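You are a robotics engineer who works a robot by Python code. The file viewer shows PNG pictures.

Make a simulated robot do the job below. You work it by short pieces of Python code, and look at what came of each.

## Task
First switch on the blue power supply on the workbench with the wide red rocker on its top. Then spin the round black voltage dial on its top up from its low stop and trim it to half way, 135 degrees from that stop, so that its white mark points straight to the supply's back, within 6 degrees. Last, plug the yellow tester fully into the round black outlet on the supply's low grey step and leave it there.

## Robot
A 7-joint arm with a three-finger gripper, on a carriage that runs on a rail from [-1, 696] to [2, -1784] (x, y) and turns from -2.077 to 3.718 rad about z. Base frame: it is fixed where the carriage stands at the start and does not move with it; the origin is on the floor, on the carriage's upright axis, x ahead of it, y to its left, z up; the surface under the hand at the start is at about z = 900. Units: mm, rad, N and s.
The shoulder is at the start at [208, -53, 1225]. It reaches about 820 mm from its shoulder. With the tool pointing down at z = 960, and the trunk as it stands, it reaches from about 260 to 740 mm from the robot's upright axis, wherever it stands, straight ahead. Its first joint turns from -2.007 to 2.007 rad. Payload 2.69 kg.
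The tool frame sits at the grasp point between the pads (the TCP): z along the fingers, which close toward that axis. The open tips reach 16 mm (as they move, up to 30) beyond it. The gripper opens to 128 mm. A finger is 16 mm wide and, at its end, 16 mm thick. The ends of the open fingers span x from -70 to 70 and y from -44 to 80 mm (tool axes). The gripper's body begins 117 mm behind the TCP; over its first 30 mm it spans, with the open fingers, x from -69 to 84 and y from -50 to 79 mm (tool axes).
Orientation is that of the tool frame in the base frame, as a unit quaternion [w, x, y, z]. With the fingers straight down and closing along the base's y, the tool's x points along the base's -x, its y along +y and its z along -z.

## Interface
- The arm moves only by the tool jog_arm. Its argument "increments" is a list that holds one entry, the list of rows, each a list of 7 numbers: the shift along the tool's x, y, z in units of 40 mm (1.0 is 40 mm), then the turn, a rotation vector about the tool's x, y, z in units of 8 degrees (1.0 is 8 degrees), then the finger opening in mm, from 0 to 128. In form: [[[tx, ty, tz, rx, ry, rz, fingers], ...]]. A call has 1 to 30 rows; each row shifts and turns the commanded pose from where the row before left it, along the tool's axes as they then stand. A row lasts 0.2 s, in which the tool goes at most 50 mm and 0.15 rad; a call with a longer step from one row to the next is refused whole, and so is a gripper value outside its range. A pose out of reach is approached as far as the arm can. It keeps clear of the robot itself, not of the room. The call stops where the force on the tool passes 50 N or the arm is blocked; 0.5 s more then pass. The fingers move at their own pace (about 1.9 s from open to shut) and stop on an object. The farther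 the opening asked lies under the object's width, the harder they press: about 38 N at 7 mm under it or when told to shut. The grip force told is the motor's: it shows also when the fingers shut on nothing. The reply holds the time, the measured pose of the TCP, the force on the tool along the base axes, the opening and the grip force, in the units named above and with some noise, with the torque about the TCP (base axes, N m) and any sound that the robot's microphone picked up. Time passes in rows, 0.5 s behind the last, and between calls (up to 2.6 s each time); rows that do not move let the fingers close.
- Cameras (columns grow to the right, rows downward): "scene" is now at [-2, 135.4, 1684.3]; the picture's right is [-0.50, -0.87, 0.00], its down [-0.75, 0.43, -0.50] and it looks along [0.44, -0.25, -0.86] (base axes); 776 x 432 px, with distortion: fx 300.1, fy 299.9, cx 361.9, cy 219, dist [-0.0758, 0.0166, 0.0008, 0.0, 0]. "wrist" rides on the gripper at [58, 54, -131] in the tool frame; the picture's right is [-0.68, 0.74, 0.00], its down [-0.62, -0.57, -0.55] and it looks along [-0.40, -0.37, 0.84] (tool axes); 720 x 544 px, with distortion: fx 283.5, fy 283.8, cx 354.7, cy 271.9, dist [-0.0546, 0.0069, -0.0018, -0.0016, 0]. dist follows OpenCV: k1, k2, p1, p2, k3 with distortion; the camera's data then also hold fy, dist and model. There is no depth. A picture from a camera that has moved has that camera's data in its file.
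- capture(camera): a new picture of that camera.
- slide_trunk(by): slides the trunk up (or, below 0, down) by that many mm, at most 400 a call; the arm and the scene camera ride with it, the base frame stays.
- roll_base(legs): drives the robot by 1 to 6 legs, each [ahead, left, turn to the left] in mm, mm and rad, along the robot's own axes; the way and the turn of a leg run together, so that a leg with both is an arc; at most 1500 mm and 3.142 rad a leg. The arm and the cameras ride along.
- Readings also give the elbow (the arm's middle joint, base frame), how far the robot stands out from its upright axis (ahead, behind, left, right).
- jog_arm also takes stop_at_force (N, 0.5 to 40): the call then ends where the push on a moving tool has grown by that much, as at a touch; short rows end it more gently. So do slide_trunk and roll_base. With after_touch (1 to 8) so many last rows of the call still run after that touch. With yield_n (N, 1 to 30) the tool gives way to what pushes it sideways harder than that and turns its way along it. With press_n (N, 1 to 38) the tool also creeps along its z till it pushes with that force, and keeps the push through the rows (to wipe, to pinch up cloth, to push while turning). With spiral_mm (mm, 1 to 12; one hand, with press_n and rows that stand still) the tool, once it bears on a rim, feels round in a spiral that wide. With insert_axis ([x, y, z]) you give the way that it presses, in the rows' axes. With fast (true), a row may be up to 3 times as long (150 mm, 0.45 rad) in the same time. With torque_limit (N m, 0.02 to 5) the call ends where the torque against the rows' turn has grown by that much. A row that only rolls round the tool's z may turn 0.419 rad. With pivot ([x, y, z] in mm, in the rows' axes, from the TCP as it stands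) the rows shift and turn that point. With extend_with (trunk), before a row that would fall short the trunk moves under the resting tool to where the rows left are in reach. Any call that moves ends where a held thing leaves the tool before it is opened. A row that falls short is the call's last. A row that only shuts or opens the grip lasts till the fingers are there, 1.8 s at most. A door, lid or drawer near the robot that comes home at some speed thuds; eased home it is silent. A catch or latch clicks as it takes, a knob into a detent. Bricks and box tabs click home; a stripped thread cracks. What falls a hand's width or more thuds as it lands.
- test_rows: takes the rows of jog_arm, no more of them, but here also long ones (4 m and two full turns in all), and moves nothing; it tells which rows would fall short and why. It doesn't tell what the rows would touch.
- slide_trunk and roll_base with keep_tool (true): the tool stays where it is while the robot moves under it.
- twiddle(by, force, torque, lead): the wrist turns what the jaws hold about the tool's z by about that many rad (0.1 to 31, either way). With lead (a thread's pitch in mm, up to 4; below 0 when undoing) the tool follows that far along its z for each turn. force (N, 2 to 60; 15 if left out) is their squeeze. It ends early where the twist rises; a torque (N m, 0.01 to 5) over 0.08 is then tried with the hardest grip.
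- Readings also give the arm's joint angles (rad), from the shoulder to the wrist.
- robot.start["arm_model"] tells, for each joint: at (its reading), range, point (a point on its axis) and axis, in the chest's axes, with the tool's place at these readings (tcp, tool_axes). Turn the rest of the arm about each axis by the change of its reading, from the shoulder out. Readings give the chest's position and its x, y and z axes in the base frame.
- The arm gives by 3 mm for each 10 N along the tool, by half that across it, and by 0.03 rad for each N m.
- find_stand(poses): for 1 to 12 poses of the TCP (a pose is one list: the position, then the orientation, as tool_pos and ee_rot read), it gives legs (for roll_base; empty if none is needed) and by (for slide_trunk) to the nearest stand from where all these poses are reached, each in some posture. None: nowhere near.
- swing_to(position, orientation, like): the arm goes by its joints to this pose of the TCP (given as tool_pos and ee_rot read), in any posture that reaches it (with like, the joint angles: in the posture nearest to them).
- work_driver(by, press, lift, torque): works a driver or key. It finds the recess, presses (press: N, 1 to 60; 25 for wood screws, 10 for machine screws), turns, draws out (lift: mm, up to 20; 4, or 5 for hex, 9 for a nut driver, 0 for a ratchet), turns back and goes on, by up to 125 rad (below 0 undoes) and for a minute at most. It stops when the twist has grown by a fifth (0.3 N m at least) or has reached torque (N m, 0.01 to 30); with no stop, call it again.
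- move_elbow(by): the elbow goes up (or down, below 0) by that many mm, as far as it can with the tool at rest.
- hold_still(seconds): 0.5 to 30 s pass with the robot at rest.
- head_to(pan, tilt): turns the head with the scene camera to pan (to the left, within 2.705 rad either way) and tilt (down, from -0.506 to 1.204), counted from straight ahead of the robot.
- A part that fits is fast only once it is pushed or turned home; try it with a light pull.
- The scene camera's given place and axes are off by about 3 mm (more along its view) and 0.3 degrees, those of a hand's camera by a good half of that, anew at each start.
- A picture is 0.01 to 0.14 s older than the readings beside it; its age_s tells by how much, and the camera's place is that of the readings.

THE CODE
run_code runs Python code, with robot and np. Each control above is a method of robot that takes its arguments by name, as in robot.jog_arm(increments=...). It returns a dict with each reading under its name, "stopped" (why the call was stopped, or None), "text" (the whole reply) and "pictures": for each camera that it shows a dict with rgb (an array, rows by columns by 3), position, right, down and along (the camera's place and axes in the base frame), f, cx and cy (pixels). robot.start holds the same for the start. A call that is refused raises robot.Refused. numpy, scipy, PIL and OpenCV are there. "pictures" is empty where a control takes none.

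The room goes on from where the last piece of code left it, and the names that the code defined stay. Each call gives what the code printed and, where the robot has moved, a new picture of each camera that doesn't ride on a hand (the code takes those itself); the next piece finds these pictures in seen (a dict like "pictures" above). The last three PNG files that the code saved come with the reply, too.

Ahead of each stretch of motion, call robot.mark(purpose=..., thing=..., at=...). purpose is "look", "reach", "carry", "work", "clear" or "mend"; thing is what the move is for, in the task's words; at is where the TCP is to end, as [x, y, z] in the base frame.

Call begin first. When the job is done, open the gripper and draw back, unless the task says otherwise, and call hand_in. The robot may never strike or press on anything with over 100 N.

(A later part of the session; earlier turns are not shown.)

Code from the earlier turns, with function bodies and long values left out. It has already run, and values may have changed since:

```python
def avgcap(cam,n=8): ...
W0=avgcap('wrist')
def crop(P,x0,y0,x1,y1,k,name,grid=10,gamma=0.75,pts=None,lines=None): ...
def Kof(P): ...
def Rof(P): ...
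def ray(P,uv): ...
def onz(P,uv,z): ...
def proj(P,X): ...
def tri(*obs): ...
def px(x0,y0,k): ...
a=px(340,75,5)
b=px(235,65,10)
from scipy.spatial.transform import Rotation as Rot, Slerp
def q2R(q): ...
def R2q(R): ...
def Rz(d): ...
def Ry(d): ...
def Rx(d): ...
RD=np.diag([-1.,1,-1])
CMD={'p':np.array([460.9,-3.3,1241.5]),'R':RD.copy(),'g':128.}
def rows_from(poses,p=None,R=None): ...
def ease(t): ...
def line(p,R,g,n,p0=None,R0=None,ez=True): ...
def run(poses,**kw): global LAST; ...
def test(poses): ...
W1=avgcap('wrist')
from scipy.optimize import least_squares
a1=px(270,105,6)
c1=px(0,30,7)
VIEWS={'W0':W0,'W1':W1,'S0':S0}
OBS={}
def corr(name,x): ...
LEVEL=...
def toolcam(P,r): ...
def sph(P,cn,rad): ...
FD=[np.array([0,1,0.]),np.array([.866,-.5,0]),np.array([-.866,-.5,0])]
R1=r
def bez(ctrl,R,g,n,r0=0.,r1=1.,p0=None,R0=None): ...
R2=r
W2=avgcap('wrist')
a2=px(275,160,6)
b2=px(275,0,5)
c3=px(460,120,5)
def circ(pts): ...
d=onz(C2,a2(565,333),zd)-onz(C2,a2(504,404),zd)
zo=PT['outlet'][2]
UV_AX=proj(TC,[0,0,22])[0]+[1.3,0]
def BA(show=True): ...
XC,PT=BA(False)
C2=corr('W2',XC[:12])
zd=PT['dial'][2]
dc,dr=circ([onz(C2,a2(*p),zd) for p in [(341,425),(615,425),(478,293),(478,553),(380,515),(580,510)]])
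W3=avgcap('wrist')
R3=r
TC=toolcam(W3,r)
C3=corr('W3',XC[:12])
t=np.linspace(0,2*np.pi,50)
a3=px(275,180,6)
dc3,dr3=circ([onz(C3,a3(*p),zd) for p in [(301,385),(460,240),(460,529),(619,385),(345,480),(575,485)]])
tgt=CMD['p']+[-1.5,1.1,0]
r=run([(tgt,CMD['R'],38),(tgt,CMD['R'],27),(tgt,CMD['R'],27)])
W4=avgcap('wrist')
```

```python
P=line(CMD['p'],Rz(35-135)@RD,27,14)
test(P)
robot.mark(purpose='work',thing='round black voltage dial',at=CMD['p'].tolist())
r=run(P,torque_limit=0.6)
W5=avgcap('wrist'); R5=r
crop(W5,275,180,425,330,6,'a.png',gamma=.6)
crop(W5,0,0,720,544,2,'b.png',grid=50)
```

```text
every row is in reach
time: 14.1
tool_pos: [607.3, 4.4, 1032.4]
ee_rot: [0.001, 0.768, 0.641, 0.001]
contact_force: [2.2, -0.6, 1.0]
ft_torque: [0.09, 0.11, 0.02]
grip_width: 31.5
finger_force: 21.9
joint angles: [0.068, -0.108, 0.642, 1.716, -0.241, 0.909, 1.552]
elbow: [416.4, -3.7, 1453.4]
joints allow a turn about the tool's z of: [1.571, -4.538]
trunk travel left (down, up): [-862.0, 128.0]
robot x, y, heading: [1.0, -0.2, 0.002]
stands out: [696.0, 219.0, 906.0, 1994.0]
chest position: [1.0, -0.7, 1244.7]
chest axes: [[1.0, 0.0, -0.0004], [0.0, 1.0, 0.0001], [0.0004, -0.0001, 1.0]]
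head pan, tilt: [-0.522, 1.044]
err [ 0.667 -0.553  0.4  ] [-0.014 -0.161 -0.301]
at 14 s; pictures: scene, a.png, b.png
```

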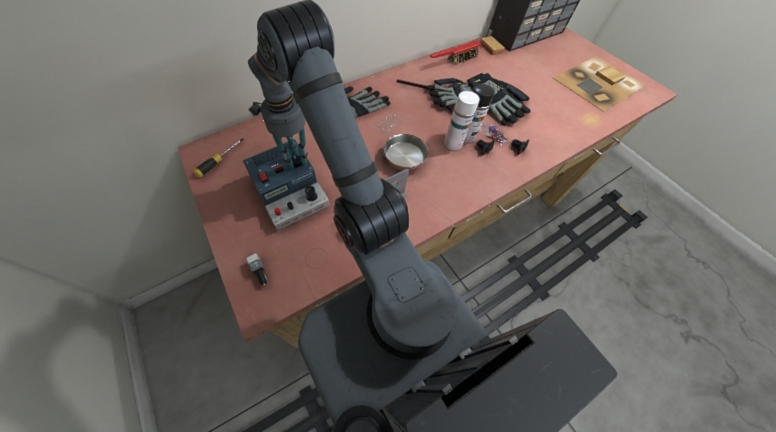

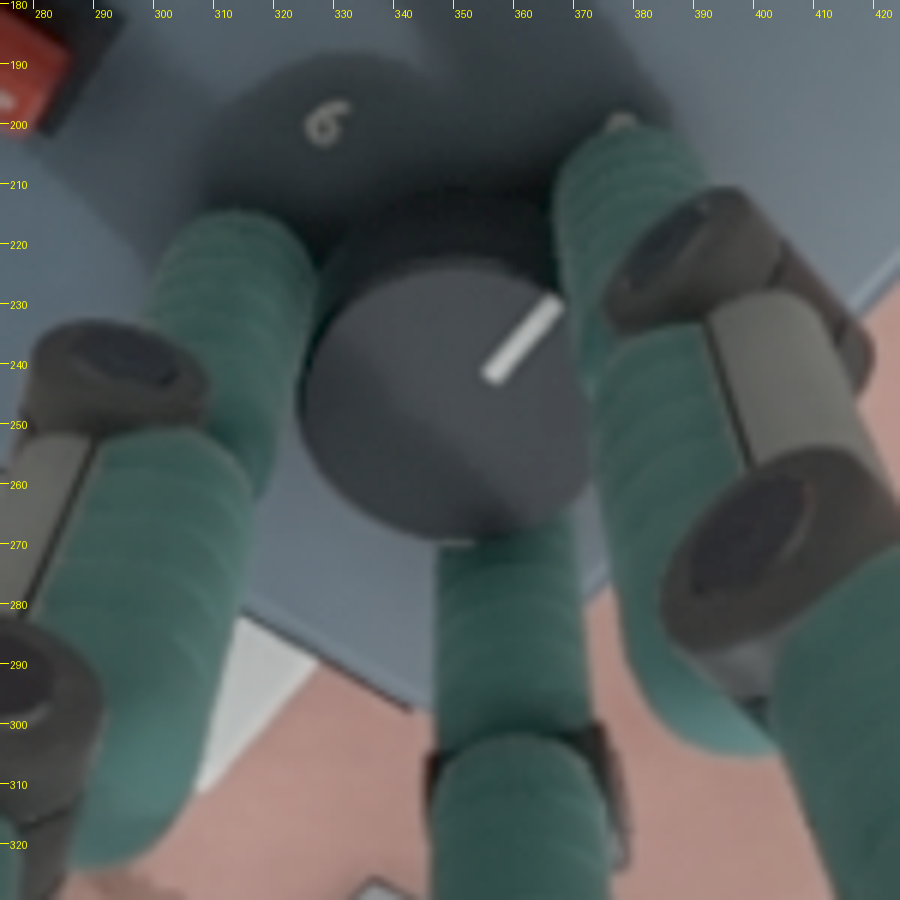

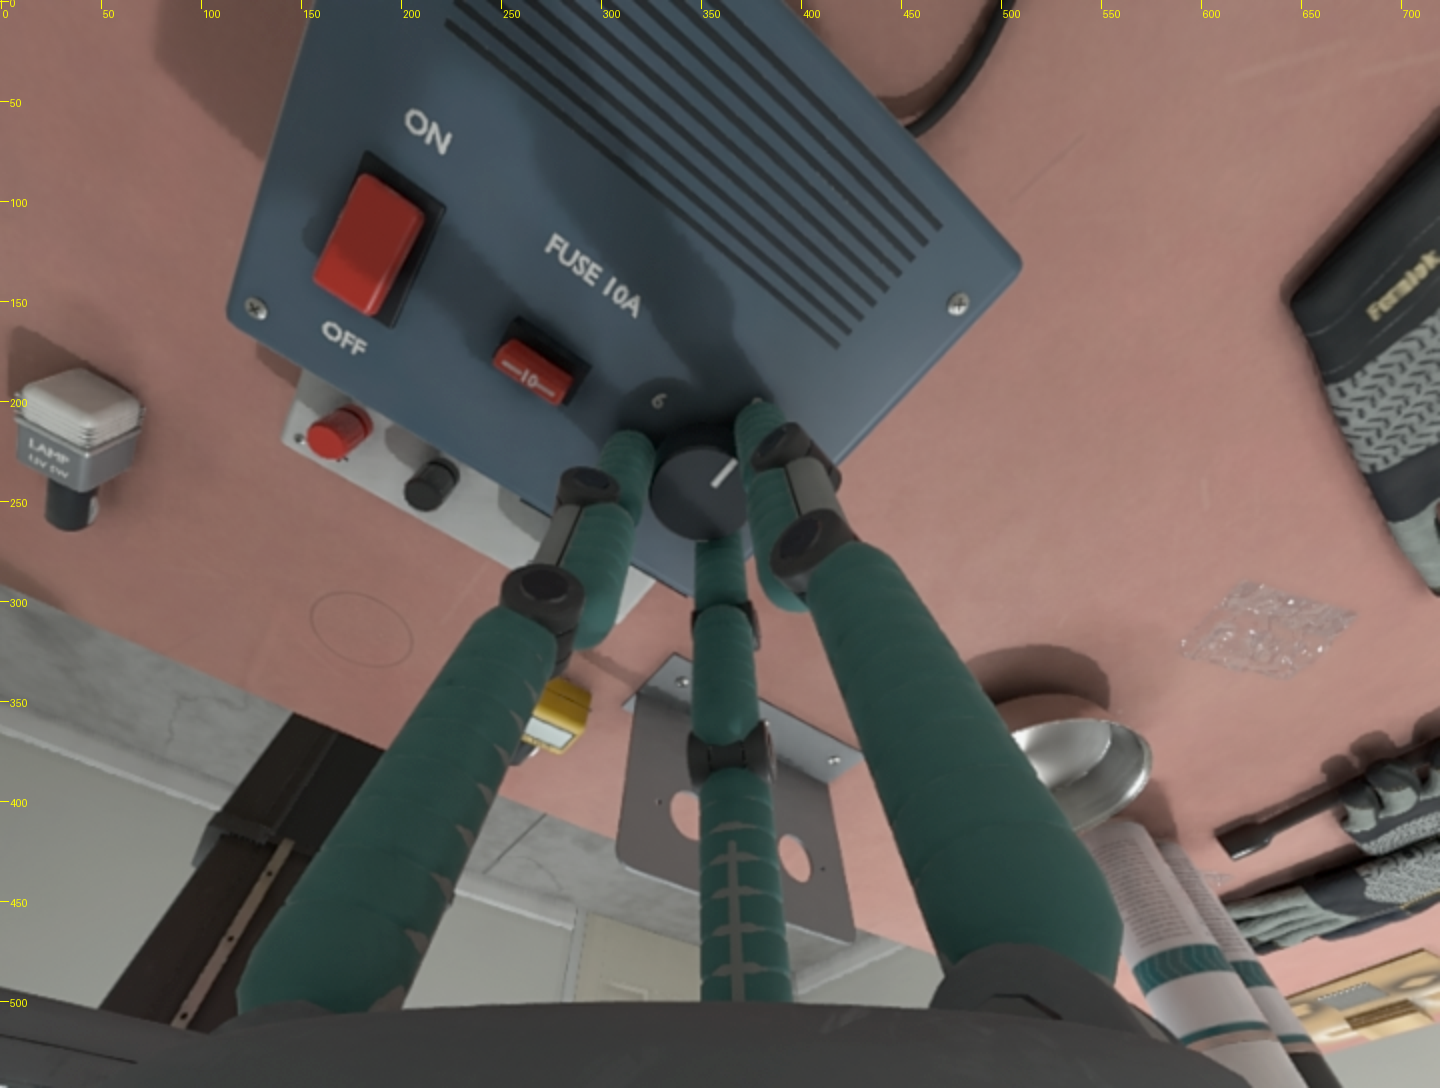

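```python
f2=px(0,0,2)
VIEWS['W5']=W5
for k,uv in {'screw top BR':f2(958,303),'screw top FL':f2(255.5,308),'bz1':f2(367,150),'bz2':f2(447,206),'bz3':f2(394,327),'red':f2(329,436),'black':f2(426,490),'step screw L':f2(299,439)}.items(): OBS[k]['W5']=uv
OBS['br2']={'W0':a(0,0) and (313.2,180),'W1':c1(945,1087),'W5':f2(675,653)}
# nominal camera in tool frame
TCN=toolcam(W1,R1); TCN['position']=np.array([57.9,53.7,-130.7]); VIEWS_T=TCN
def tcam(x):
    P=dict(TCN); R=Rof(P); P['position']=P['position']+R@x[0:3]; P['right'],P['down'],P['along']=(R@Rot.from_rotvec(np.radians(x[3:6])).as_matrix()).T; return P
def BA(show=True):
    keys=list(OBS); nc=12+6*len(VIEWS)
    X0=np.array([tri(*[(VIEWS[v],uv) for v,uv in OBS[k].items()])[0] for k in keys])
    sig=np.array([1.5,1.5,2,.18,.18,.18,3,3,5,.3,.3,.3]+[.6,.6,.6,.06,.06,.06]*len(VIEWS))
    def f(x):
        X=x[nc:].reshape(-1,3); res=[x[:nc]/sig]
        for v in VIEWS:
            idx=[i for i,k in enumerate(keys) if v in OBS[k]]
            if idx: res.append(((proj(corr(v,x[:nc]),X[idx])-np.array([OBS[keys[i]][v] for i in idx]))/.35).ravel())
        for L in LEVEL:
            z=X[[keys.index(k) for k in L],2]; res.append((z-z.mean())/.3)
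        res.append((proj(tcam(x),[0,0,22])[0]-UV_AX)/[.4,1.])
        return np.concatenate(res)
    sol=least_squares(f,np.r_[np.zeros(nc),X0.ravel()],loss='soft_l1')
    print('cam',sol.x[:12],'rms',np.sqrt(np.mean(sol.fun**2))); print(sol.x[12:nc].reshape(-1,6))
    X=dict(zip(keys,sol.x[nc:].reshape(-1,3)))
    if show:
        for k in keys: print(k,X[k].round(1))
    return sol.x[:nc],X
XC,PT=BA()
C5=corr('W5',XC); C1=corr('W1',XC); C0=corr('W0',XC); CS=corr('S0',XC)
d=onz(C5,a3(557,300),PT['dial'][2])-onz(C5,a3(489,380),PT['dial'][2]); print('mark angle',np.degrees(np.arctan2(d[1],d[0])))
d=PT['screw top BR']-PT['screw top FR']+PT['screw top BL']-PT['screw top FL']; print('supply yaw',np.degrees(np.arctan2(d[1],d[0])))
def onx(P,uv,x):
    o,d=ray(P,uv); return o+d*(x-o[0])/d[0]
pb=onz(C1,c1(702,903),902); print('plate base',pb, onx(C5,f2(615,858),pb[0]),onx(C5,f2(855,944),pb[0]))
def boxl(cn,h,R=np.eye(3)):
    L=[]
    for i in range(3):
        j,k=(i+1)%3,(i+2)%3
        for sj in (-1,1):
            for sk in (-1,1):
                p=np.zeros((2,3)); p[:,i]=[-h[i],h[i]]; p[:,j]=sj*h[j]; p[:,k]=sk*h[k]; L.append(np.array(cn)+p@R.T)
    return L
print('seam',onz(C1,c1(670,508),915.5),onz(C1,c1(562,724),915.5),onz(C1,c1(440,313),915.5),onz(C0,b(760,578),915.5))
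BX=boxl([374.5,-43.7,915.5],[18,22,15.5])
crop(W1,0,30,145,150,7,'c.png',lines=[proj(C1,l) for l in BX])
crop(W0,235,65,335,165,10,'b.png',lines=[proj(C0,l) for l in BX])
```

```text
cam [ 1.823  0.888  0.161 -0.105  0.104 -0.115  0.736 -0.055 -2.188  0.118  0.196  0.047] rms 0.8271307114102793
[[ 0.346  0.217  0.091 -0.021  0.033 -0.015]
 [ 0.248 -0.047  0.077  0.     0.006  0.001]
 [-0.025 -0.018  0.026  0.004  0.007  0.002]
 [-0.627 -0.087 -0.453  0.014 -0.014 -0.006]
 [-0.071 -0.052  0.176  0.001 -0.007  0.009]]
screw top BR [ 691.1  -22.4 1000.4]
screw top FR [ 572.8  -22.7 1000.5]
step screw R [492.2 -23.6 940.9]
step screw L [491.7 133.9 940.9]
plus [494.5 117.  940.1]
minus [492.8  77.1 940.1]
dial [ 607.2    3.7 1018. ]
mark [ 601.    10.6 1018.4]
outlet [519.1   7.9 975.5]
red [513.5 117.5 959.2]
black [513.7  77.4 959.1]
tip [313.6 -45.4 919.1]
d1 [366.9 -27.6 932.3]
d2 [384.9 -27.8 932. ]
d3 [384.7 -61.9 932.1]
d4 [366.7 -61.6 932.2]
screw top FL [ 572.4  133.5 1000.6]
screw top BL [ 690.5  133.7 1000.5]
rBL [ 622.3  119.4 1012.3]
rBR [ 623.6  102.4 1010.1]
rFR [ 593.8  102.3 1002.9]
rFL [ 593.7  118.7 1005.1]
br1 [393.8 -87.3 902. ]
bz0 [589.8 121.3 999.8]
bz1 [627.1 121.2 999.8]
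bz2 [627.5  99.8 999.7]
bz3 [590.   99.8 999.4]
br2 [455.9 -87.2 901.8]
mark angle 0.1631377624512048
supply yaw 0.09542325875812992
plate base [413.26 -87.49 902.  ] [ 413.26   -86.781 1016.302] [ 413.26  -260.998 1017.629]
seam [393.441 -24.504 915.5  ] [392.961 -66.404 915.5  ] [360.085 -24.187 915.5  ] [393.607 -24.12  915.5  ]
at 14 s; pictures: c.png, b.png
```

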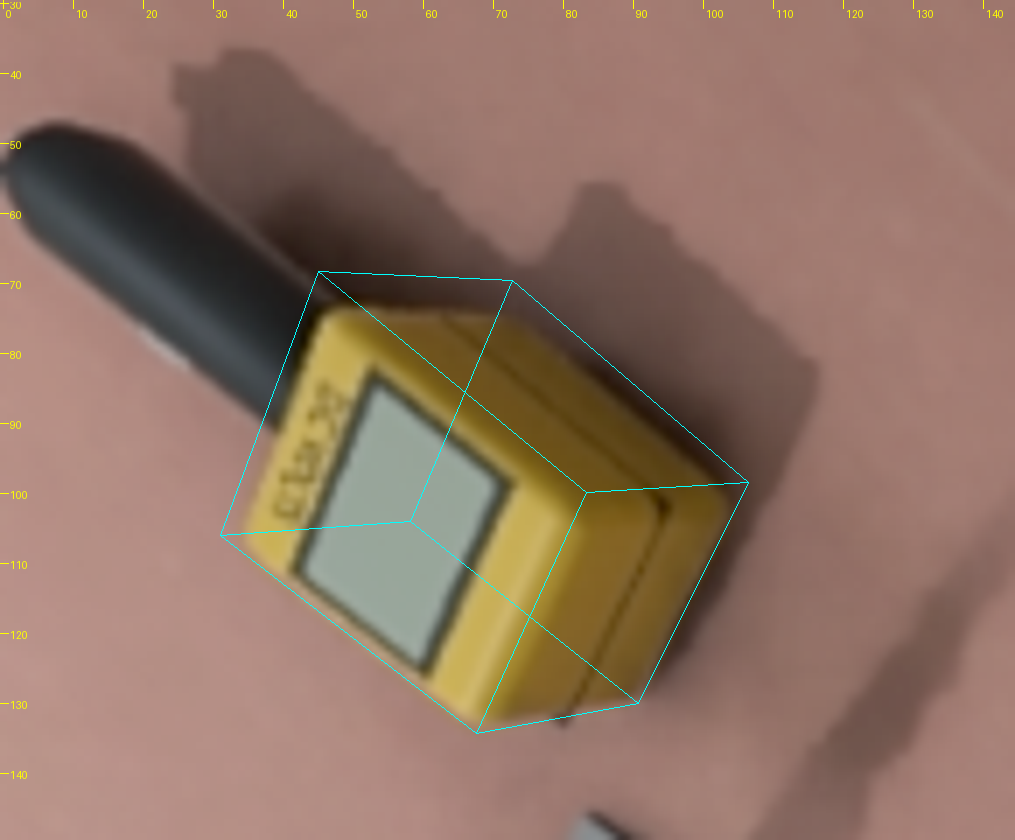

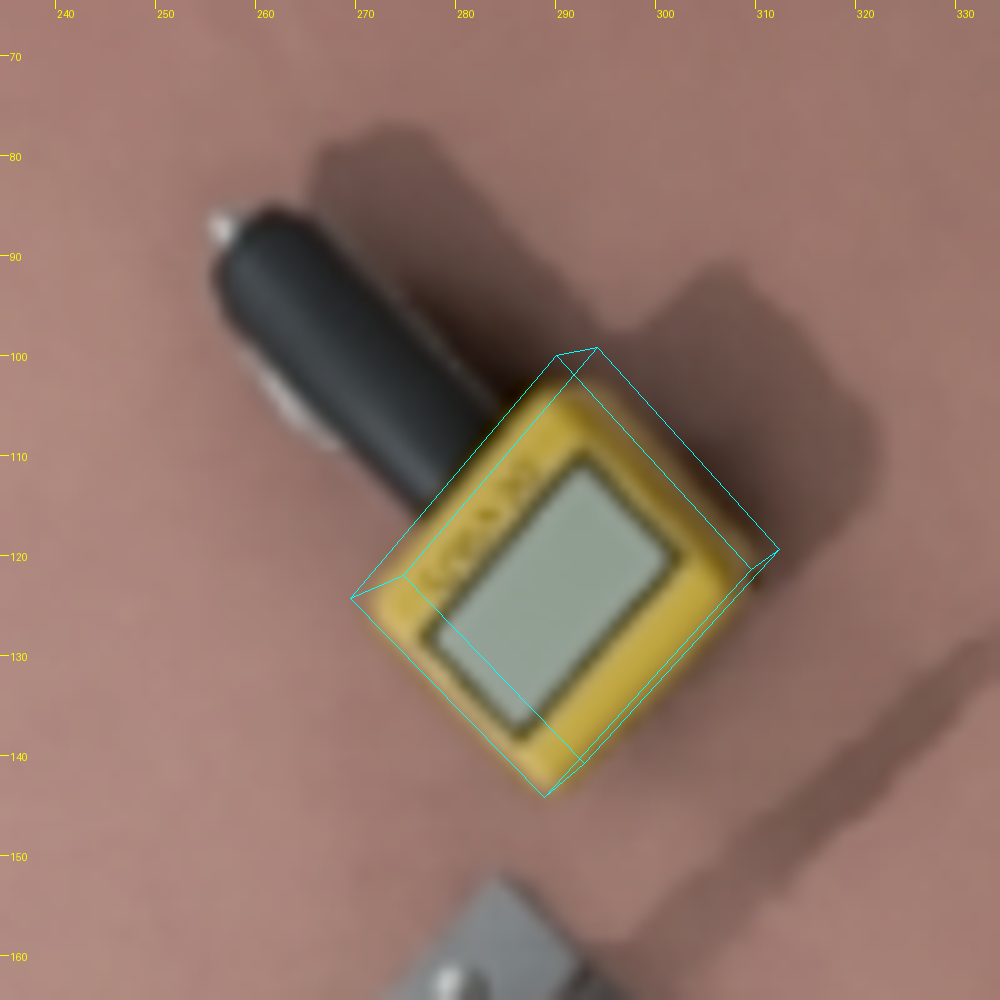

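```python
AM=robot.start['arm_model']
def fk(q,chest=np.array([0.6,-0.5,1244.7])):
    R=np.eye(3); t=np.zeros(3); pts=[]
    for i in range(7):
        p=np.array(AM['point'][i]); ax=np.array(AM['axis'][i]); ax=ax/np.linalg.norm(ax)
        pts.append(R@p+t)
        Ri=Rot.from_rotvec(ax*(q[i]-AM['at'][i])).as_matrix(); t=t+R@(p-Ri@p); R=R@Ri
    return R@np.array(AM['tcp'])+t+chest, R@np.array(AM['tool_axes']).T, np.array(pts)+chest
print(fk(r['joint angles']))
pg=np.array([369.8,-45,933.]); Rg=Rz(-90)@RD
for psi in (-45,-30,-15,0,15):
    Ri=Rz(psi)@Ry(-90)@Rg; pi=np.array([519,8,994.])-Ri[:,2]*17
    P=[(CMD['p']+[0,0,50],CMD['R'],60),(pg+[0,0,150],Rg,60),(pg,Rg,60),(pg+[0,0,150],Rg,60)]+line(pi+[0,0,80],Ri,60,8,p0=pg+[0,0,150],R0=Rg,ez=False)+[(pi+[0,0,40],Ri,60),(pi-[0,0,10],Ri,60),(pi-Ri[:,2]*50,Ri,60)]
    print(psi); test(P)
```

```text
(array([ 607.409,    4.   , 1033.297]), array([[ 0.179,  0.984,  0.004],
       [ 0.984, -0.179, -0.001],
       [-0.   ,  0.004, -1.   ]]), array([[  60.6  ,   -0.5  , 1144.7  ],
       [ 217.209,  -11.214, 1224.7  ],
       [ 217.209,  -11.214, 1244.7  ],
       [ 417.245,   -3.187, 1453.63 ],
       [ 494.675,   -0.151, 1425.619],
       [ 606.372,    4.348, 1313.295],
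       [ 606.623,    4.278, 1243.296]]))
-45
would fall short: row 11 (row 11: the arm would meet the robot's body; short by 10.0 mm and 0.105 rad; another posture of the arm reaches the last pose; with extend_with the robot looks for a place from which the rows are in reach)
-30
would fall short: row 7, 8, 9, 10, 11, 12, 13, 14, 15 (row 7: joint 2, 7 at its end (1 is at the shoulder); short by 7.0 mm and 0.087 rad; another posture of the arm reaches the last pose; with extend_with the robot looks for a place from which the rows are in reach)
-15
would fall short: row 10, 11, 12, 13, 14, 15 (row 10: the arm would meet the robot's body; short by 4.0 mm and 0.035 rad; another posture of the arm reaches the last pose; with extend_with the robot looks for a place from which the rows are in reach)
0
would fall short: row 15 (row 15: joint 2, 7 at its end (1 is at the shoulder); short by 22.0 mm and 0.0 rad; another posture of the arm reaches the last pose; with extend_with the robot looks for a place from which the rows are in reach)
15
would fall short: row 15 (row 15: the arm would meet the robot's body; short by 6.0 mm and 0.0 rad; another posture of the arm reaches the last pose; with extend_with the robot looks for a place from which the rows are in reach)
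at 14 s; pictures: scene
```

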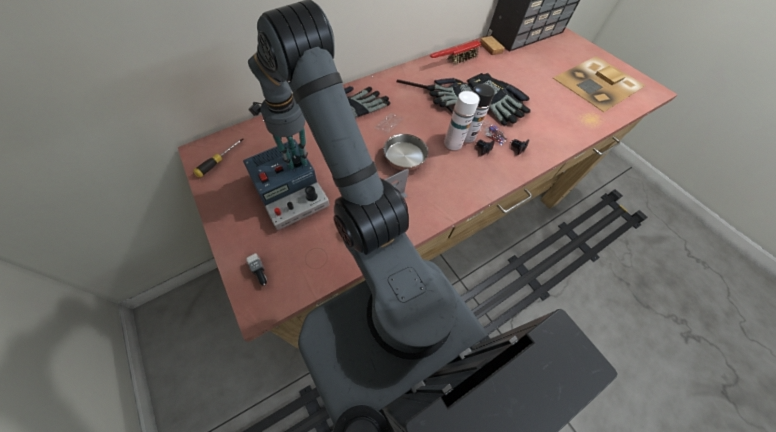

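```python
RNG=np.array(AM['range']); MID=RNG.mean(1); HW=(RNG[:,1]-RNG[:,0])/2
def ik(p,R,q0,chest,w=1.0):
    def f(q):
        pp,RR,_=fk(q,chest); return np.r_[(pp-p),300*Rot.from_matrix(RR@R.T).as_rotvec(),w*(q-q0),.25*(q-MID)/HW]
    s_=least_squares(f,np.clip(q0,RNG[:,0]+1e-3,RNG[:,1]-1e-3),bounds=(RNG[:,0],RNG[:,1])); return s_.x,np.linalg.norm(s_.fun[:6])
q5=np.array(R5['joint angles'])
for by,psi in [(0,0),(0,15),(-200,0),(-350,0),(200,0),(200,-20),(300,0),(300,-15),(400,0),(400,-20)]:
    ch=np.array([0.6,by,1244.7]); Ri=Rz(psi)@Ry(-90)@Rg; pi=np.array([519,8,994.])-Ri[:,2]*17
    q=q5.copy()
    for s_ in np.linspace(.2,1,5): q,e_=ik(CMD['p']*(1-s_)+(pg+[0,0,150])*s_,Rg,q,np.array([.6,by*s_,1244.7]))
    q,e_=ik(pg,Rg,q,ch); qg=q.copy(); mx=0;st=0
    for (p_,R_,_) in [(pg+[0,0,150],Rg,60)]+line(pi+[0,0,80],Ri,60,10,p0=pg+[0,0,150],R0=Rg,ez=False)+[(pi,Ri,60)]:
        qn,e_=ik(p_,R_,q,ch); mx=max(mx,e_); st=max(st,abs(qn-q).max()); q=qn
    print(by,psi,'grasp',qg.round(2),'ins',q.round(2),'err',round(mx,2),'step',round(st,2)); print('   ',fk(q,ch)[2][[2,3,4,5]].round(0).tolist())
```

```text
0 0 grasp [ 0.86 -1.2   0.67  2.57  0.03 -0.11  1.94] ins [ 1.95 -2.36  1.06  1.2  -1.48  0.43  3.  ] err 266.26 step 0.85
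    [[2.0, -146.0, 1245.0], [248.0, -41.0, 1354.0], [322.0, -10.0, 1333.0], [434.0, 38.0, 1232.0]]
0 15 grasp [ 0.86 -1.2   0.67  2.57  0.03 -0.11  1.94] ins [ 1.95 -2.28  1.52  1.97  1.03 -2.47  2.56] err 94.87 step 1.86
    [[2.0, -146.0, 1245.0], [276.0, -54.0, 1225.0], [283.0, -52.0, 1143.0], [232.0, -69.0, 994.0]]
-200 0 grasp [ 0.01 -0.82  0.67  2.57  0.03 -0.11  2.4 ] ins [-1.95  1.19  2.13  0.03 -2.24  1.63  3.  ] err 248.22 step 2.53
    [[2.0, -54.0, 1245.0], [164.0, 102.0, 1063.0], [222.0, 159.0, 1051.0], [317.0, 250.0, 962.0]]
-350 0 grasp [-0.51 -0.42  0.72  2.27 -0.04  0.18  2.45] ins [-1.95  0.99  2.05  0.03 -2.17  1.6   3.  ] err 158.15 step 1.42
    [[2.0, -204.0, 1245.0], [137.0, -8.0, 1080.0], [183.0, 59.0, 1073.0], [261.0, 173.0, 995.0]]
200 0 grasp [ 0.65  0.04  0.68  2.49  0.   -0.02  0.89] ins [ 1.95 -1.75  1.53  2.03  1.83  2.62 -2.75] err 0.07 step 1.16
    [[2.0, 54.0, 1245.0], [284.0, -5.0, 1221.0], [285.0, -5.0, 1139.0], [222.0, 8.0, 994.0]]
200 -20 grasp [ 0.65  0.04  0.68  2.49  0.   -0.02  0.89] ins [ 1.95 -2.18  1.52  1.96  1.48 -2.35  2.64] err 0.04 step 0.79
    [[2.0, 54.0, 1245.0], [283.0, 120.0, 1225.0], [291.0, 121.0, 1143.0], [240.0, 110.0, 994.0]]
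300 0 grasp [ 0.78  0.1   0.74  2.17 -0.07  0.26  0.63] ins [ 0.44  1.04  1.53  2.03  1.01  1.96 -2.63] err 0.02 step 0.62
    [[202.0, 233.0, 1245.0], [227.0, -55.0, 1221.0], [228.0, -56.0, 1139.0], [222.0, 8.0, 994.0]]
300 -15 grasp [ 0.78  0.1   0.74  2.17 -0.07  0.26  0.63] ins [-0.1   1.61  1.53  2.01  1.16  2.09 -2.66] err 0.03 step 0.69
    [[217.0, 316.0, 1245.0], [236.0, 28.0, 1223.0], [236.0, 24.0, 1140.0], [232.0, 85.0, 994.0]]
400 0 grasp [ 0.87  0.13  0.88  1.76 -0.15  0.58  0.42] ins [ 0.83  0.54  1.5   1.82  1.12  1.96 -2.39] err 0.01 step 0.52
    [[167.0, 284.0, 1245.0], [223.0, 1.0, 1229.0], [228.0, -20.0, 1150.0], [222.0, 8.0, 994.0]]
400 -20 grasp [ 0.87  0.13  0.88  1.76 -0.15  0.58  0.42] ins [ 0.3   1.15  1.51  1.96  1.28  2.13 -2.6 ] err 0.02 step 0.58
    [[211.0, 354.0, 1245.0], [245.0, 67.0, 1226.0], [246.0, 58.0, 1144.0], [240.0, 110.0, 994.0]]
at 14 s; pictures: none, as the robot has not moved
```

```python
p0=CMD['p'].copy()
robot.mark(purpose='clear',thing='round black voltage dial',at=(p0+[0,0,40]).tolist())
r=run([(p0,CMD['R'],46)])
P=bez([p0+[0,0,70],p0+[0,0,85],[400,-10,1100],[371,-44,1035]],Rg,lambda t:46 if t<.3 else 68,14,r0=.25)
print(np.array([p for p,_,_ in P]).round(0)); test(P)
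robot.mark(purpose='reach',thing='yellow tester',at=[370,-45,933])
r=run(P)
W6=avgcap('wrist'); R6=r
crop(W6,0,0,720,544,2,'b.png',grid=50)
```

```text
time: 14.9
tool_pos: [606.7, 4.6, 1032.2]
ee_rot: [0.002, 0.766, 0.643, 0.0]
contact_force: [0.8, 0.1, 0.0]
mean force: [0.08, -0.21, -0.01]
ft_torque: [-0.04, 0.0, 0.02]
grip_width: 46.0
finger_force: 0.1
joint angles: [0.068, -0.108, 0.644, 1.716, -0.241, 0.909, 1.546]
elbow: [415.6, -3.5, 1451.4]
joints allow a turn about the tool's z of: [1.571, -4.538]
trunk travel left (down, up): [-862.0, 128.0]
robot x, y, heading: [1.0, -0.2, 0.002]
stands out: [695.0, 218.0, 906.0, 1994.0]
chest position: [0.5, -0.5, 1244.7]
chest axes: [[1.0, 0.0, 0.0], [0.0, 1.0, 0.0], [0.0, 0.0, 1.0]]
head pan, tilt: [-0.522, 1.044]
err [ 0.067 -0.353  0.2  ] [-0.176 -0.147  0.022]
[[ 607.    5. 1035.]
 [ 607.    5. 1045.]
 [ 606.    5. 1059.]
 [ 602.    5. 1074.]
 [ 592.    4. 1087.]
 [ 572.    2. 1095.]
 [ 540.   -2. 1099.]
 [ 500.   -7. 1095.]
 [ 458.  -14. 1087.]
 [ 421.  -22. 1074.]
 [ 394.  -31. 1060.]
 [ 379.  -38. 1047.]
 [ 373.  -42. 1038.]
 [ 371.  -44. 1035.]]
every row is in reach
time: 18.4
tool_pos: [370.5, -44.5, 1034.7]
ee_rot: [0.001, 0.708, 0.706, 0.002]
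contact_force: [0.3, -0.2, 0.3]
ft_torque: [0.01, -0.05, 0.01]
grip_width: 68.1
finger_force: 0.1
joint angles: [0.771, -1.091, 0.195, 2.573, -0.108, 0.426, 1.785]
elbow: [257.2, -80.5, 1517.7]
joints allow a turn about the tool's z of: [1.222, -4.712]
trunk travel left (down, up): [-862.0, 128.0]
robot x, y, heading: [1.0, -0.2, 0.002]
stands out: [449.0, 219.0, 906.0, 1994.0]
chest position: [0.6, -0.5, 1244.5]
chest axes: [[1.0, 0.0, 0.0], [0.0, 1.0, 0.0], [0.0, 0.0, 1.0]]
head pan, tilt: [-0.522, 1.044]
err [-0.5 -0.5 -0.3] [ 0.081 -0.243 -0.162]
at 18 s; pictures: scene, b.png
```

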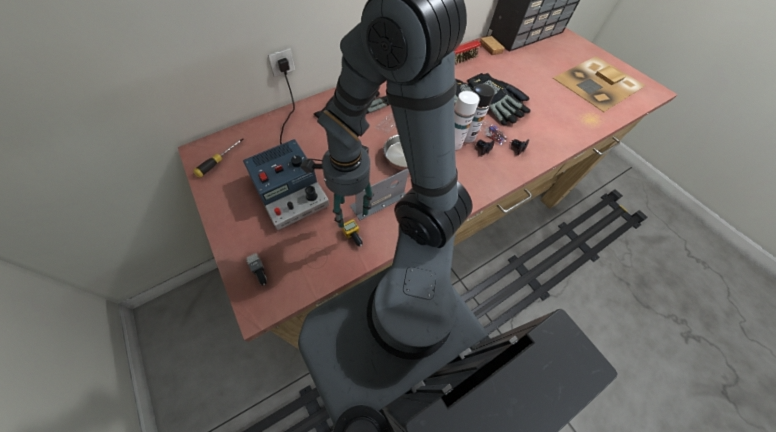

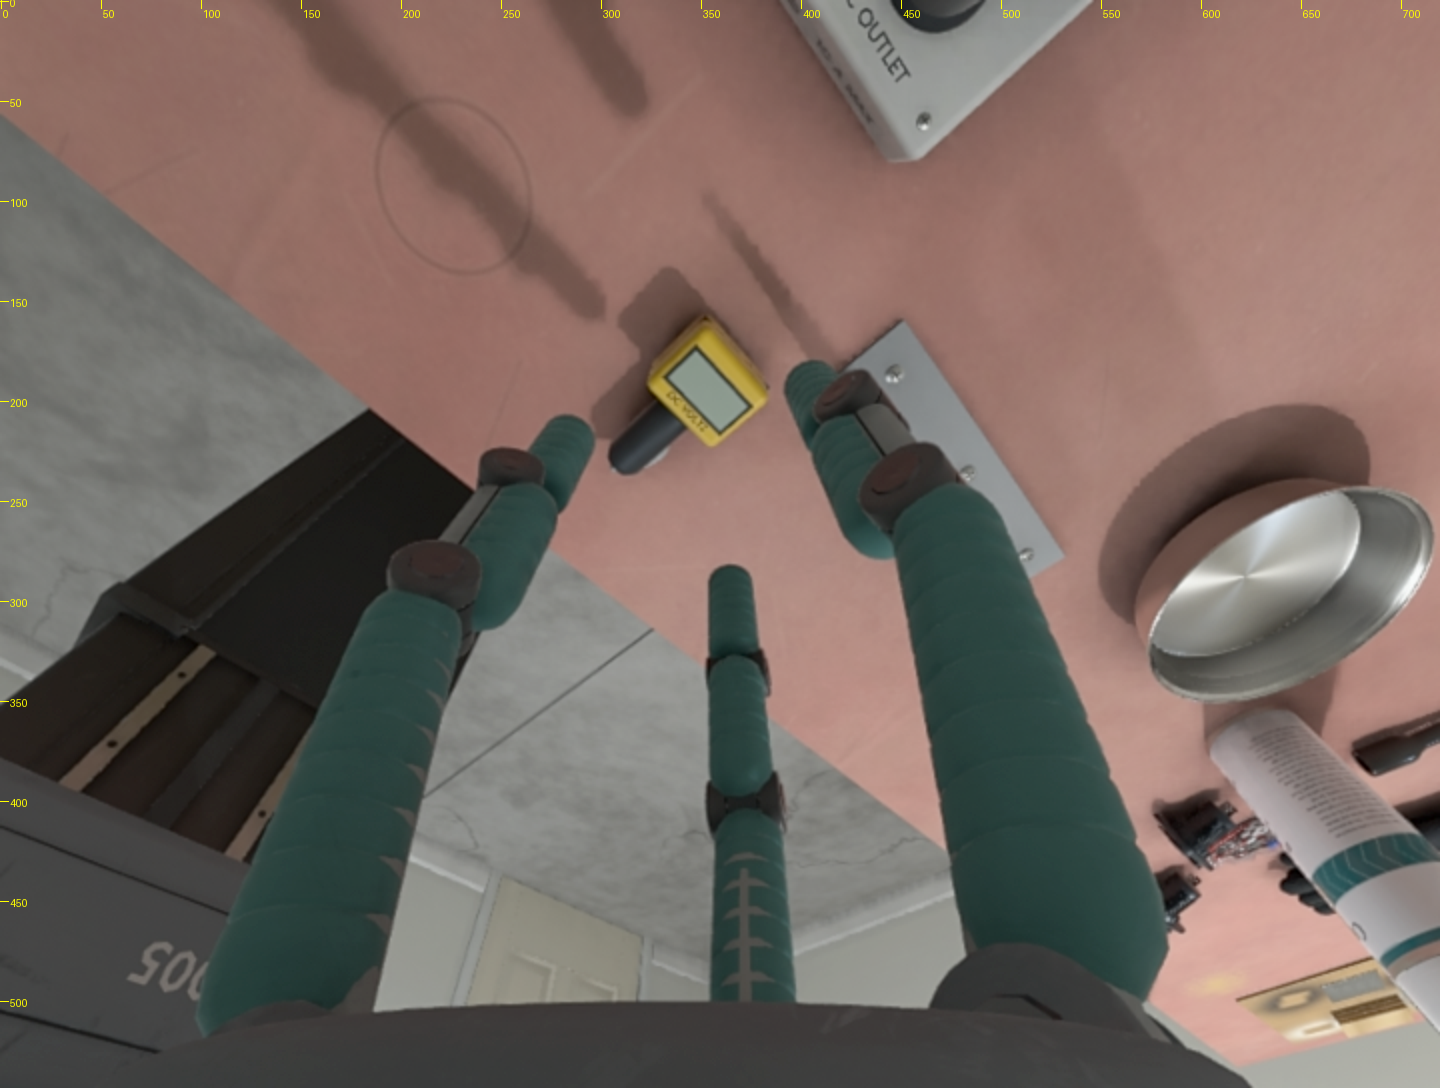

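```python
robot.mark(purpose='reach',thing='yellow tester',at=[370,-45,933])
r=robot.roll_base(legs=[[0,400,0]],keep_tool=True); print(r['text'])
W7=avgcap('wrist'); R7=r; S7=avgcap('scene')
CMD.update(p=np.array(r['tool_pos'],float),R=q2R(r['ee_rot']))
crop(W6,295,145,395,245,10,'a.png')
crop(W7,295,145,395,245,10,'b.png')
for psi in (-20,-10,0):
    Ri=Rz(psi)@Ry(-90)@Rg; pi=np.array([519,8,994.])-Ri[:,2]*17
    P=[(pg,Rg,60),(pg+[0,0,100],Rg,60)]+line(pi+[0,0,80],Ri,60,8,p0=pg+[0,0,100],R0=Rg,ez=False)+[(pi+[0,0,40],Ri,60),(pi-[0,0,10],Ri,60),(pi-Ri[:,2]*50,Ri,60)]
    print(psi); test(P)
```

```text
time: 26.8
tool_pos: [370.7, -39.7, 1036.4]
ee_rot: [0.001, 0.708, 0.706, 0.001]
contact_force: [0.4, -0.4, -0.5]
ft_torque: [-0.07, 0.01, 0.02]
grip_width: 68.1
finger_force: 0.0
joint angles: [1.304, -0.476, 0.661, 1.667, -0.244, 0.948, 0.492]
elbow: [239.8, 101.6, 1451.5]
trunk travel left (down, up): [-863.0, 127.0]
robot x, y, heading: [-0.1, 399.7, 0.001]
stands out: [450.0, 218.0, 503.0, 2397.0]
chest position: [0.3, 403.4, 1245.5]
chest axes: [[1.0, -0.0001, 0.0], [0.0001, 1.0, -0.0004], [0.0, 0.0004, 1.0]]
head pan, tilt: [-0.522, 1.044]
-20
every row is in reach
-10
every row is in reach
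0
every row is in reach
at 27 s; pictures: scene, a.png, b.png
```

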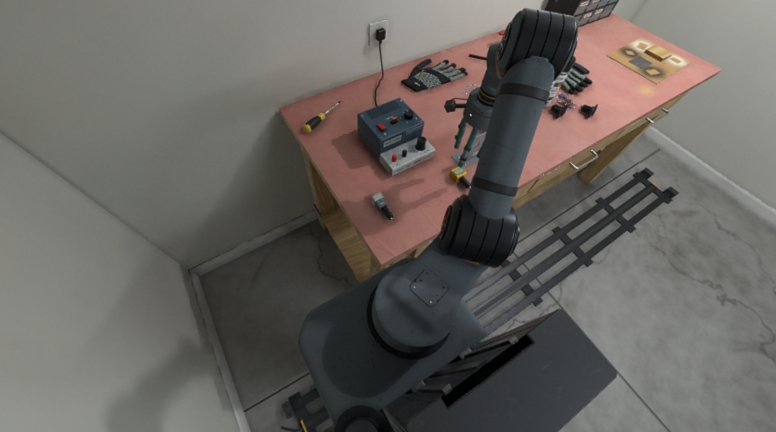

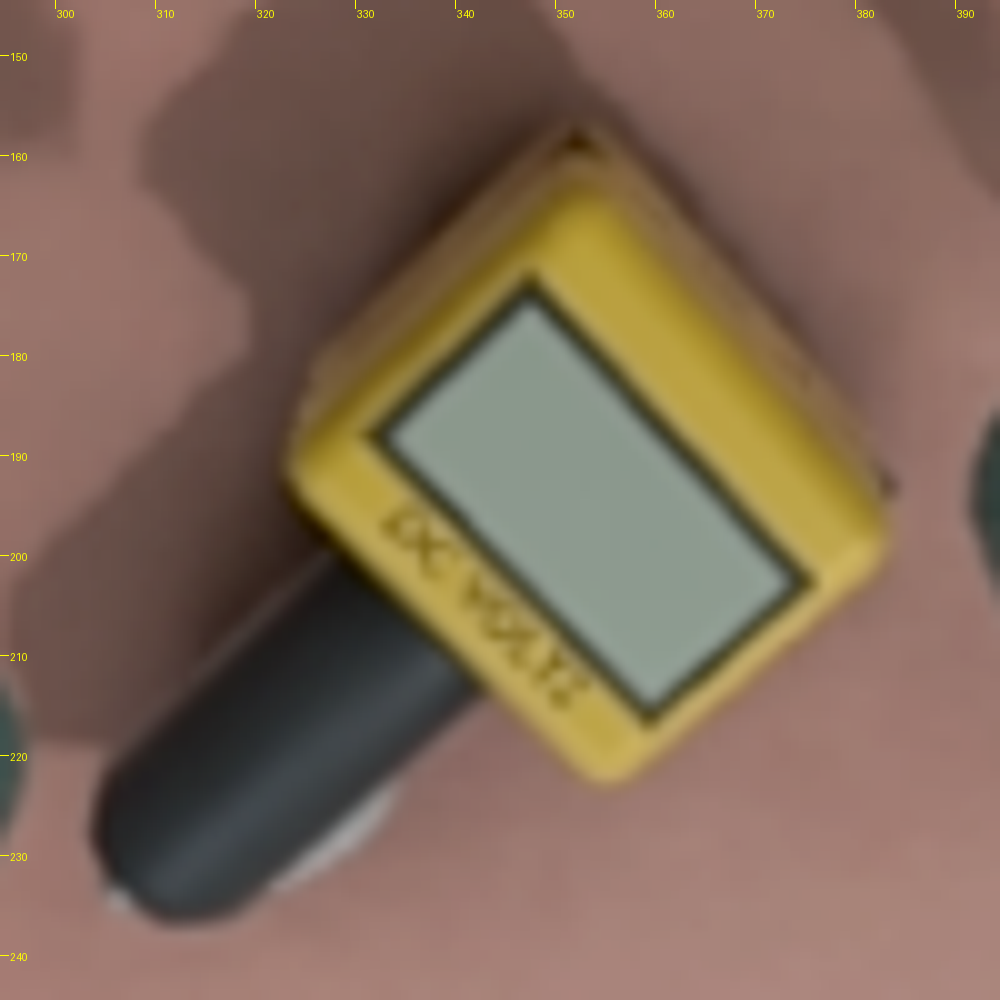

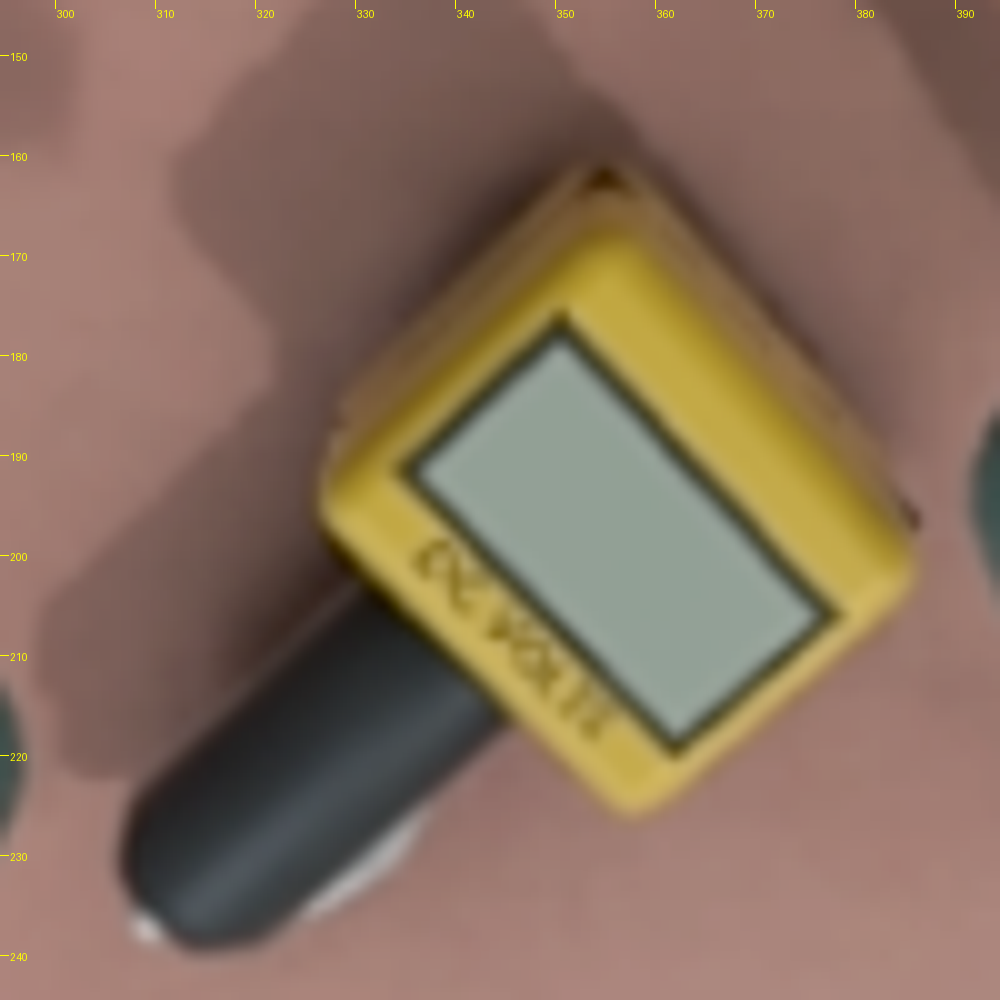

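```python
g6=px(295,145,10)
VIEWS['W6']=W6; VIEWS['W7']=W7
for k,u,v in [('d1',(374,437),(405,471)),('d2',(531,283),(561,322)),('d3',(806,582),(833,616)),('d4',(650,719),(676,751))]: OBS[k]['W6']=g6(*u); OBS[k]['W7']=g6(*v)
OBS['step screw R']['W6']=f2(924,121); OBS['br2']['W6']=f2(903,320)
OBS['seamL']={'W1':c1(668,508),'W0':b(758,578),'W6':g6(577,130),'W7':g6(604,168)}
OBS['seamR']={'W1':c1(562,724),'W6':g6(897,489),'W7':g6(922,523)}
OBS['tip']['W6']=g6(118,902);OBS['tip']['W7']=g6(146,932)
LEVEL.append(['seamL','seamR'])
XC,PT=BA()
C7=corr('W7',XC)
print(onz(C7,g6(420,625),928),onz(C7,g6(560,762),928))
```

```text
cam [ 2.01   0.992 -0.425 -0.041  0.053 -0.024  0.823  0.182 -4.045  0.081  0.199  0.109] rms 0.8083588912216928
[[ 0.123  0.227  0.417 -0.011  0.026 -0.025]
 [ 0.322  0.021  0.18   0.005  0.013 -0.013]
 [-0.041 -0.013  0.036  0.003  0.007  0.004]
 [-0.719 -0.006 -0.504  0.01  -0.01  -0.004]
 [-0.653 -0.001  0.093 -0.012 -0.02   0.005]
 [ 0.205  0.45  -0.246  0.02  -0.014  0.022]
 [ 0.423 -1.923 -0.03  -0.007  0.03   0.013]]
screw top BR [ 690.8  -22.5 1000.5]
screw top FR [ 572.3  -22.5 1000.5]
step screw R [491.5 -23.2 940.9]
step screw L [491.3 134.6 940.8]
plus [494.1 117.6 940.2]
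minus [492.3  77.6 940.2]
dial [ 606.9    3.9 1018. ]
mark [ 600.7   10.8 1018.5]
outlet [518.6   8.3 975.5]
red [513.1 118.1 959.3]
black [513.3  77.9 959.1]
tip [312.6 -44.5 920.1]
d1 [365.7 -27.3 932.1]
d2 [383.9 -27.3 931.9]
d3 [383.8 -61.5 932. ]
d4 [365.7 -61.4 932.1]
screw top FL [ 572.2  134.  1000.7]
screw top BL [ 690.5  133.9 1000.6]
rBL [ 622.2  119.7 1012.4]
rBR [ 623.5  102.8 1010.1]
rFR [ 593.6  102.7 1002.9]
rFL [ 593.5  119.1 1005.1]
br1 [392.8 -86.9 902. ]
bz0 [589.6 121.8 999.9]
bz1 [627.  121.6 999.9]
bz2 [627.3 100.2 999.8]
bz3 [589.7 100.2 999.5]
br2 [455.2 -86.6 901.8]
seamL [392.6 -23.3 916.4]
seamR [392.7 -65.3 916.5]
[355.977 -38.719 928.   ] [356.194 -56.473 928.   ]
at 27 s; pictures: none, as the robot has not moved
```

```python
pg=np.array([368.7,-42.3,934.])
robot.mark(purpose='reach',thing='yellow tester',at=pg.tolist())
r=run(line(pg,Rg,64,8))
W8=avgcap('wrist'); R8=r
def cw(P):
    VIEWS['Wx']=P; C=corr('Wx',XC[:12]); del VIEWS['Wx']; return C
C8=cw(W8)
def campose(P):
    Rt=Rof(P)@Rof(TCN).T; return P['position']-Rt@TCN['position'],Rt
print(campose(W8)[0])
crop(W8,250,160,450,340,5,'a.png',pts=proj(C8,[PT[k]+[-.4,2.1,0] for k in ('d1','d2','d3','d4','tip','seamL','seamR')]))
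```

```text
time: 28.8
tool_pos: [369.7, -43.8, 933.9]
ee_rot: [0.001, 0.708, 0.706, 0.001]
contact_force: [0.2, -0.3, -0.2]
ft_torque: [0.0, 0.0, 0.02]
grip_width: 63.9
finger_force: 0.1
joint angles: [1.304, -0.468, 0.906, 1.695, -0.152, 0.627, 0.571]
elbow: [269.3, 68.5, 1396.1]
joints allow a turn about the tool's z of: [2.618, -3.491]
trunk travel left (down, up): [-863.0, 127.0]
robot x, y, heading: [-0.1, 399.6, 0.001]
stands out: [447.0, 219.0, 503.0, 2397.0]
chest position: [0.8, 402.9, 1246.8]
chest axes: [[1.0, -0.0001, -0.0001], [0.0001, 1.0, 0.0001], [0.0001, -0.0001, 1.0]]
head pan, tilt: [-0.522, 1.044]
err [ 1.  -1.5 -0.1] [ 0.    -0.162 -0.162]
[368.757 -42.099 933.627]
at 29 s; pictures: scene, a.png
```

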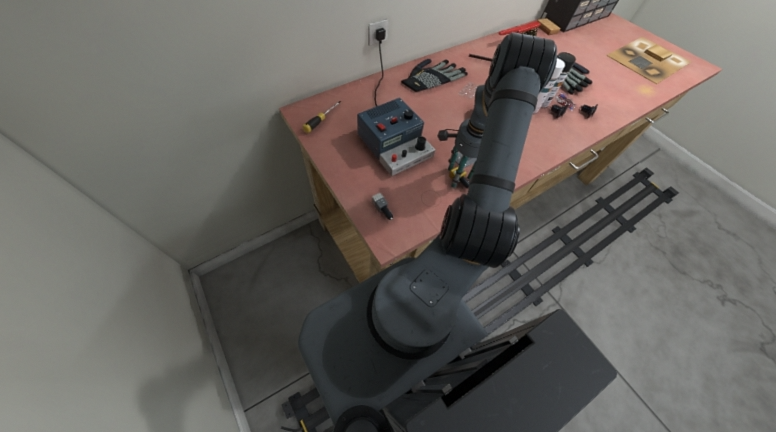

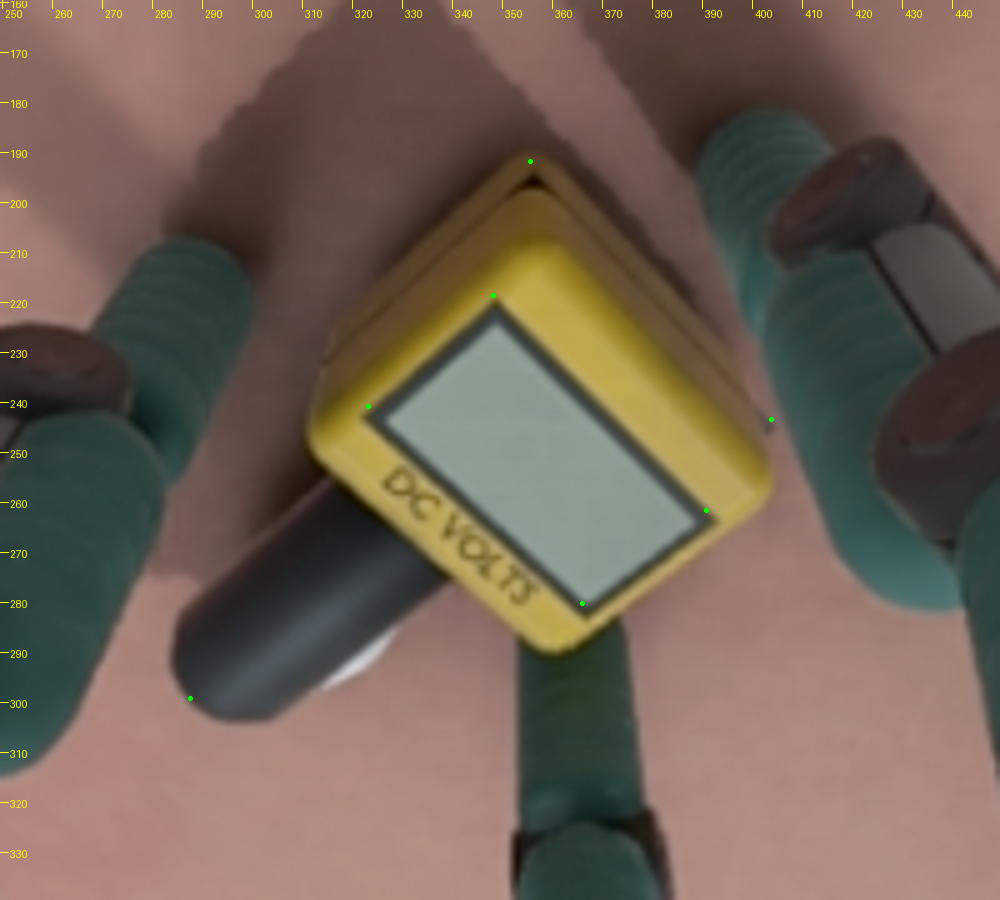

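```python
pg=pg+[-.3,-.8,0]
r=run([(pg,Rg,54),(pg,Rg,36),(pg,Rg,36)])
W9=avgcap('wrist'); R9=r; C9=cw(W9)
print(campose(W9)[0])
crop(W9,250,160,450,340,5,'a.png')
```

```text
time: 30.2
tool_pos: [369.6, -43.7, 934.1]
ee_rot: [0.001, 0.708, 0.706, 0.001]
contact_force: [-0.6, -0.7, 0.8]
mean force: [0.0, 0.05, 0.06]
ft_torque: [-0.01, -0.04, 0.03]
grip_width: 46.2
finger_force: 37.7
joint angles: [1.304, -0.468, 0.904, 1.696, -0.152, 0.627, 0.571]
elbow: [269.3, 68.5, 1396.1]
joints allow a turn about the tool's z of: [2.618, -3.491]
trunk travel left (down, up): [-863.0, 127.0]
robot x, y, heading: [-0.1, 399.6, 0.001]
stands out: [447.0, 218.0, 503.0, 2397.0]
chest position: [0.7, 403.0, 1246.8]
chest axes: [[1.0, -0.0001, 0.0], [0.0001, 1.0, 0.0], [0.0, 0.0, 1.0]]
head pan, tilt: [-0.522, 1.044]
err [ 1.2 -0.6  0.1] [ 0.    -0.162 -0.162]
[368.714 -42.049 933.826]
at 30 s; pictures: scene, a.png
```

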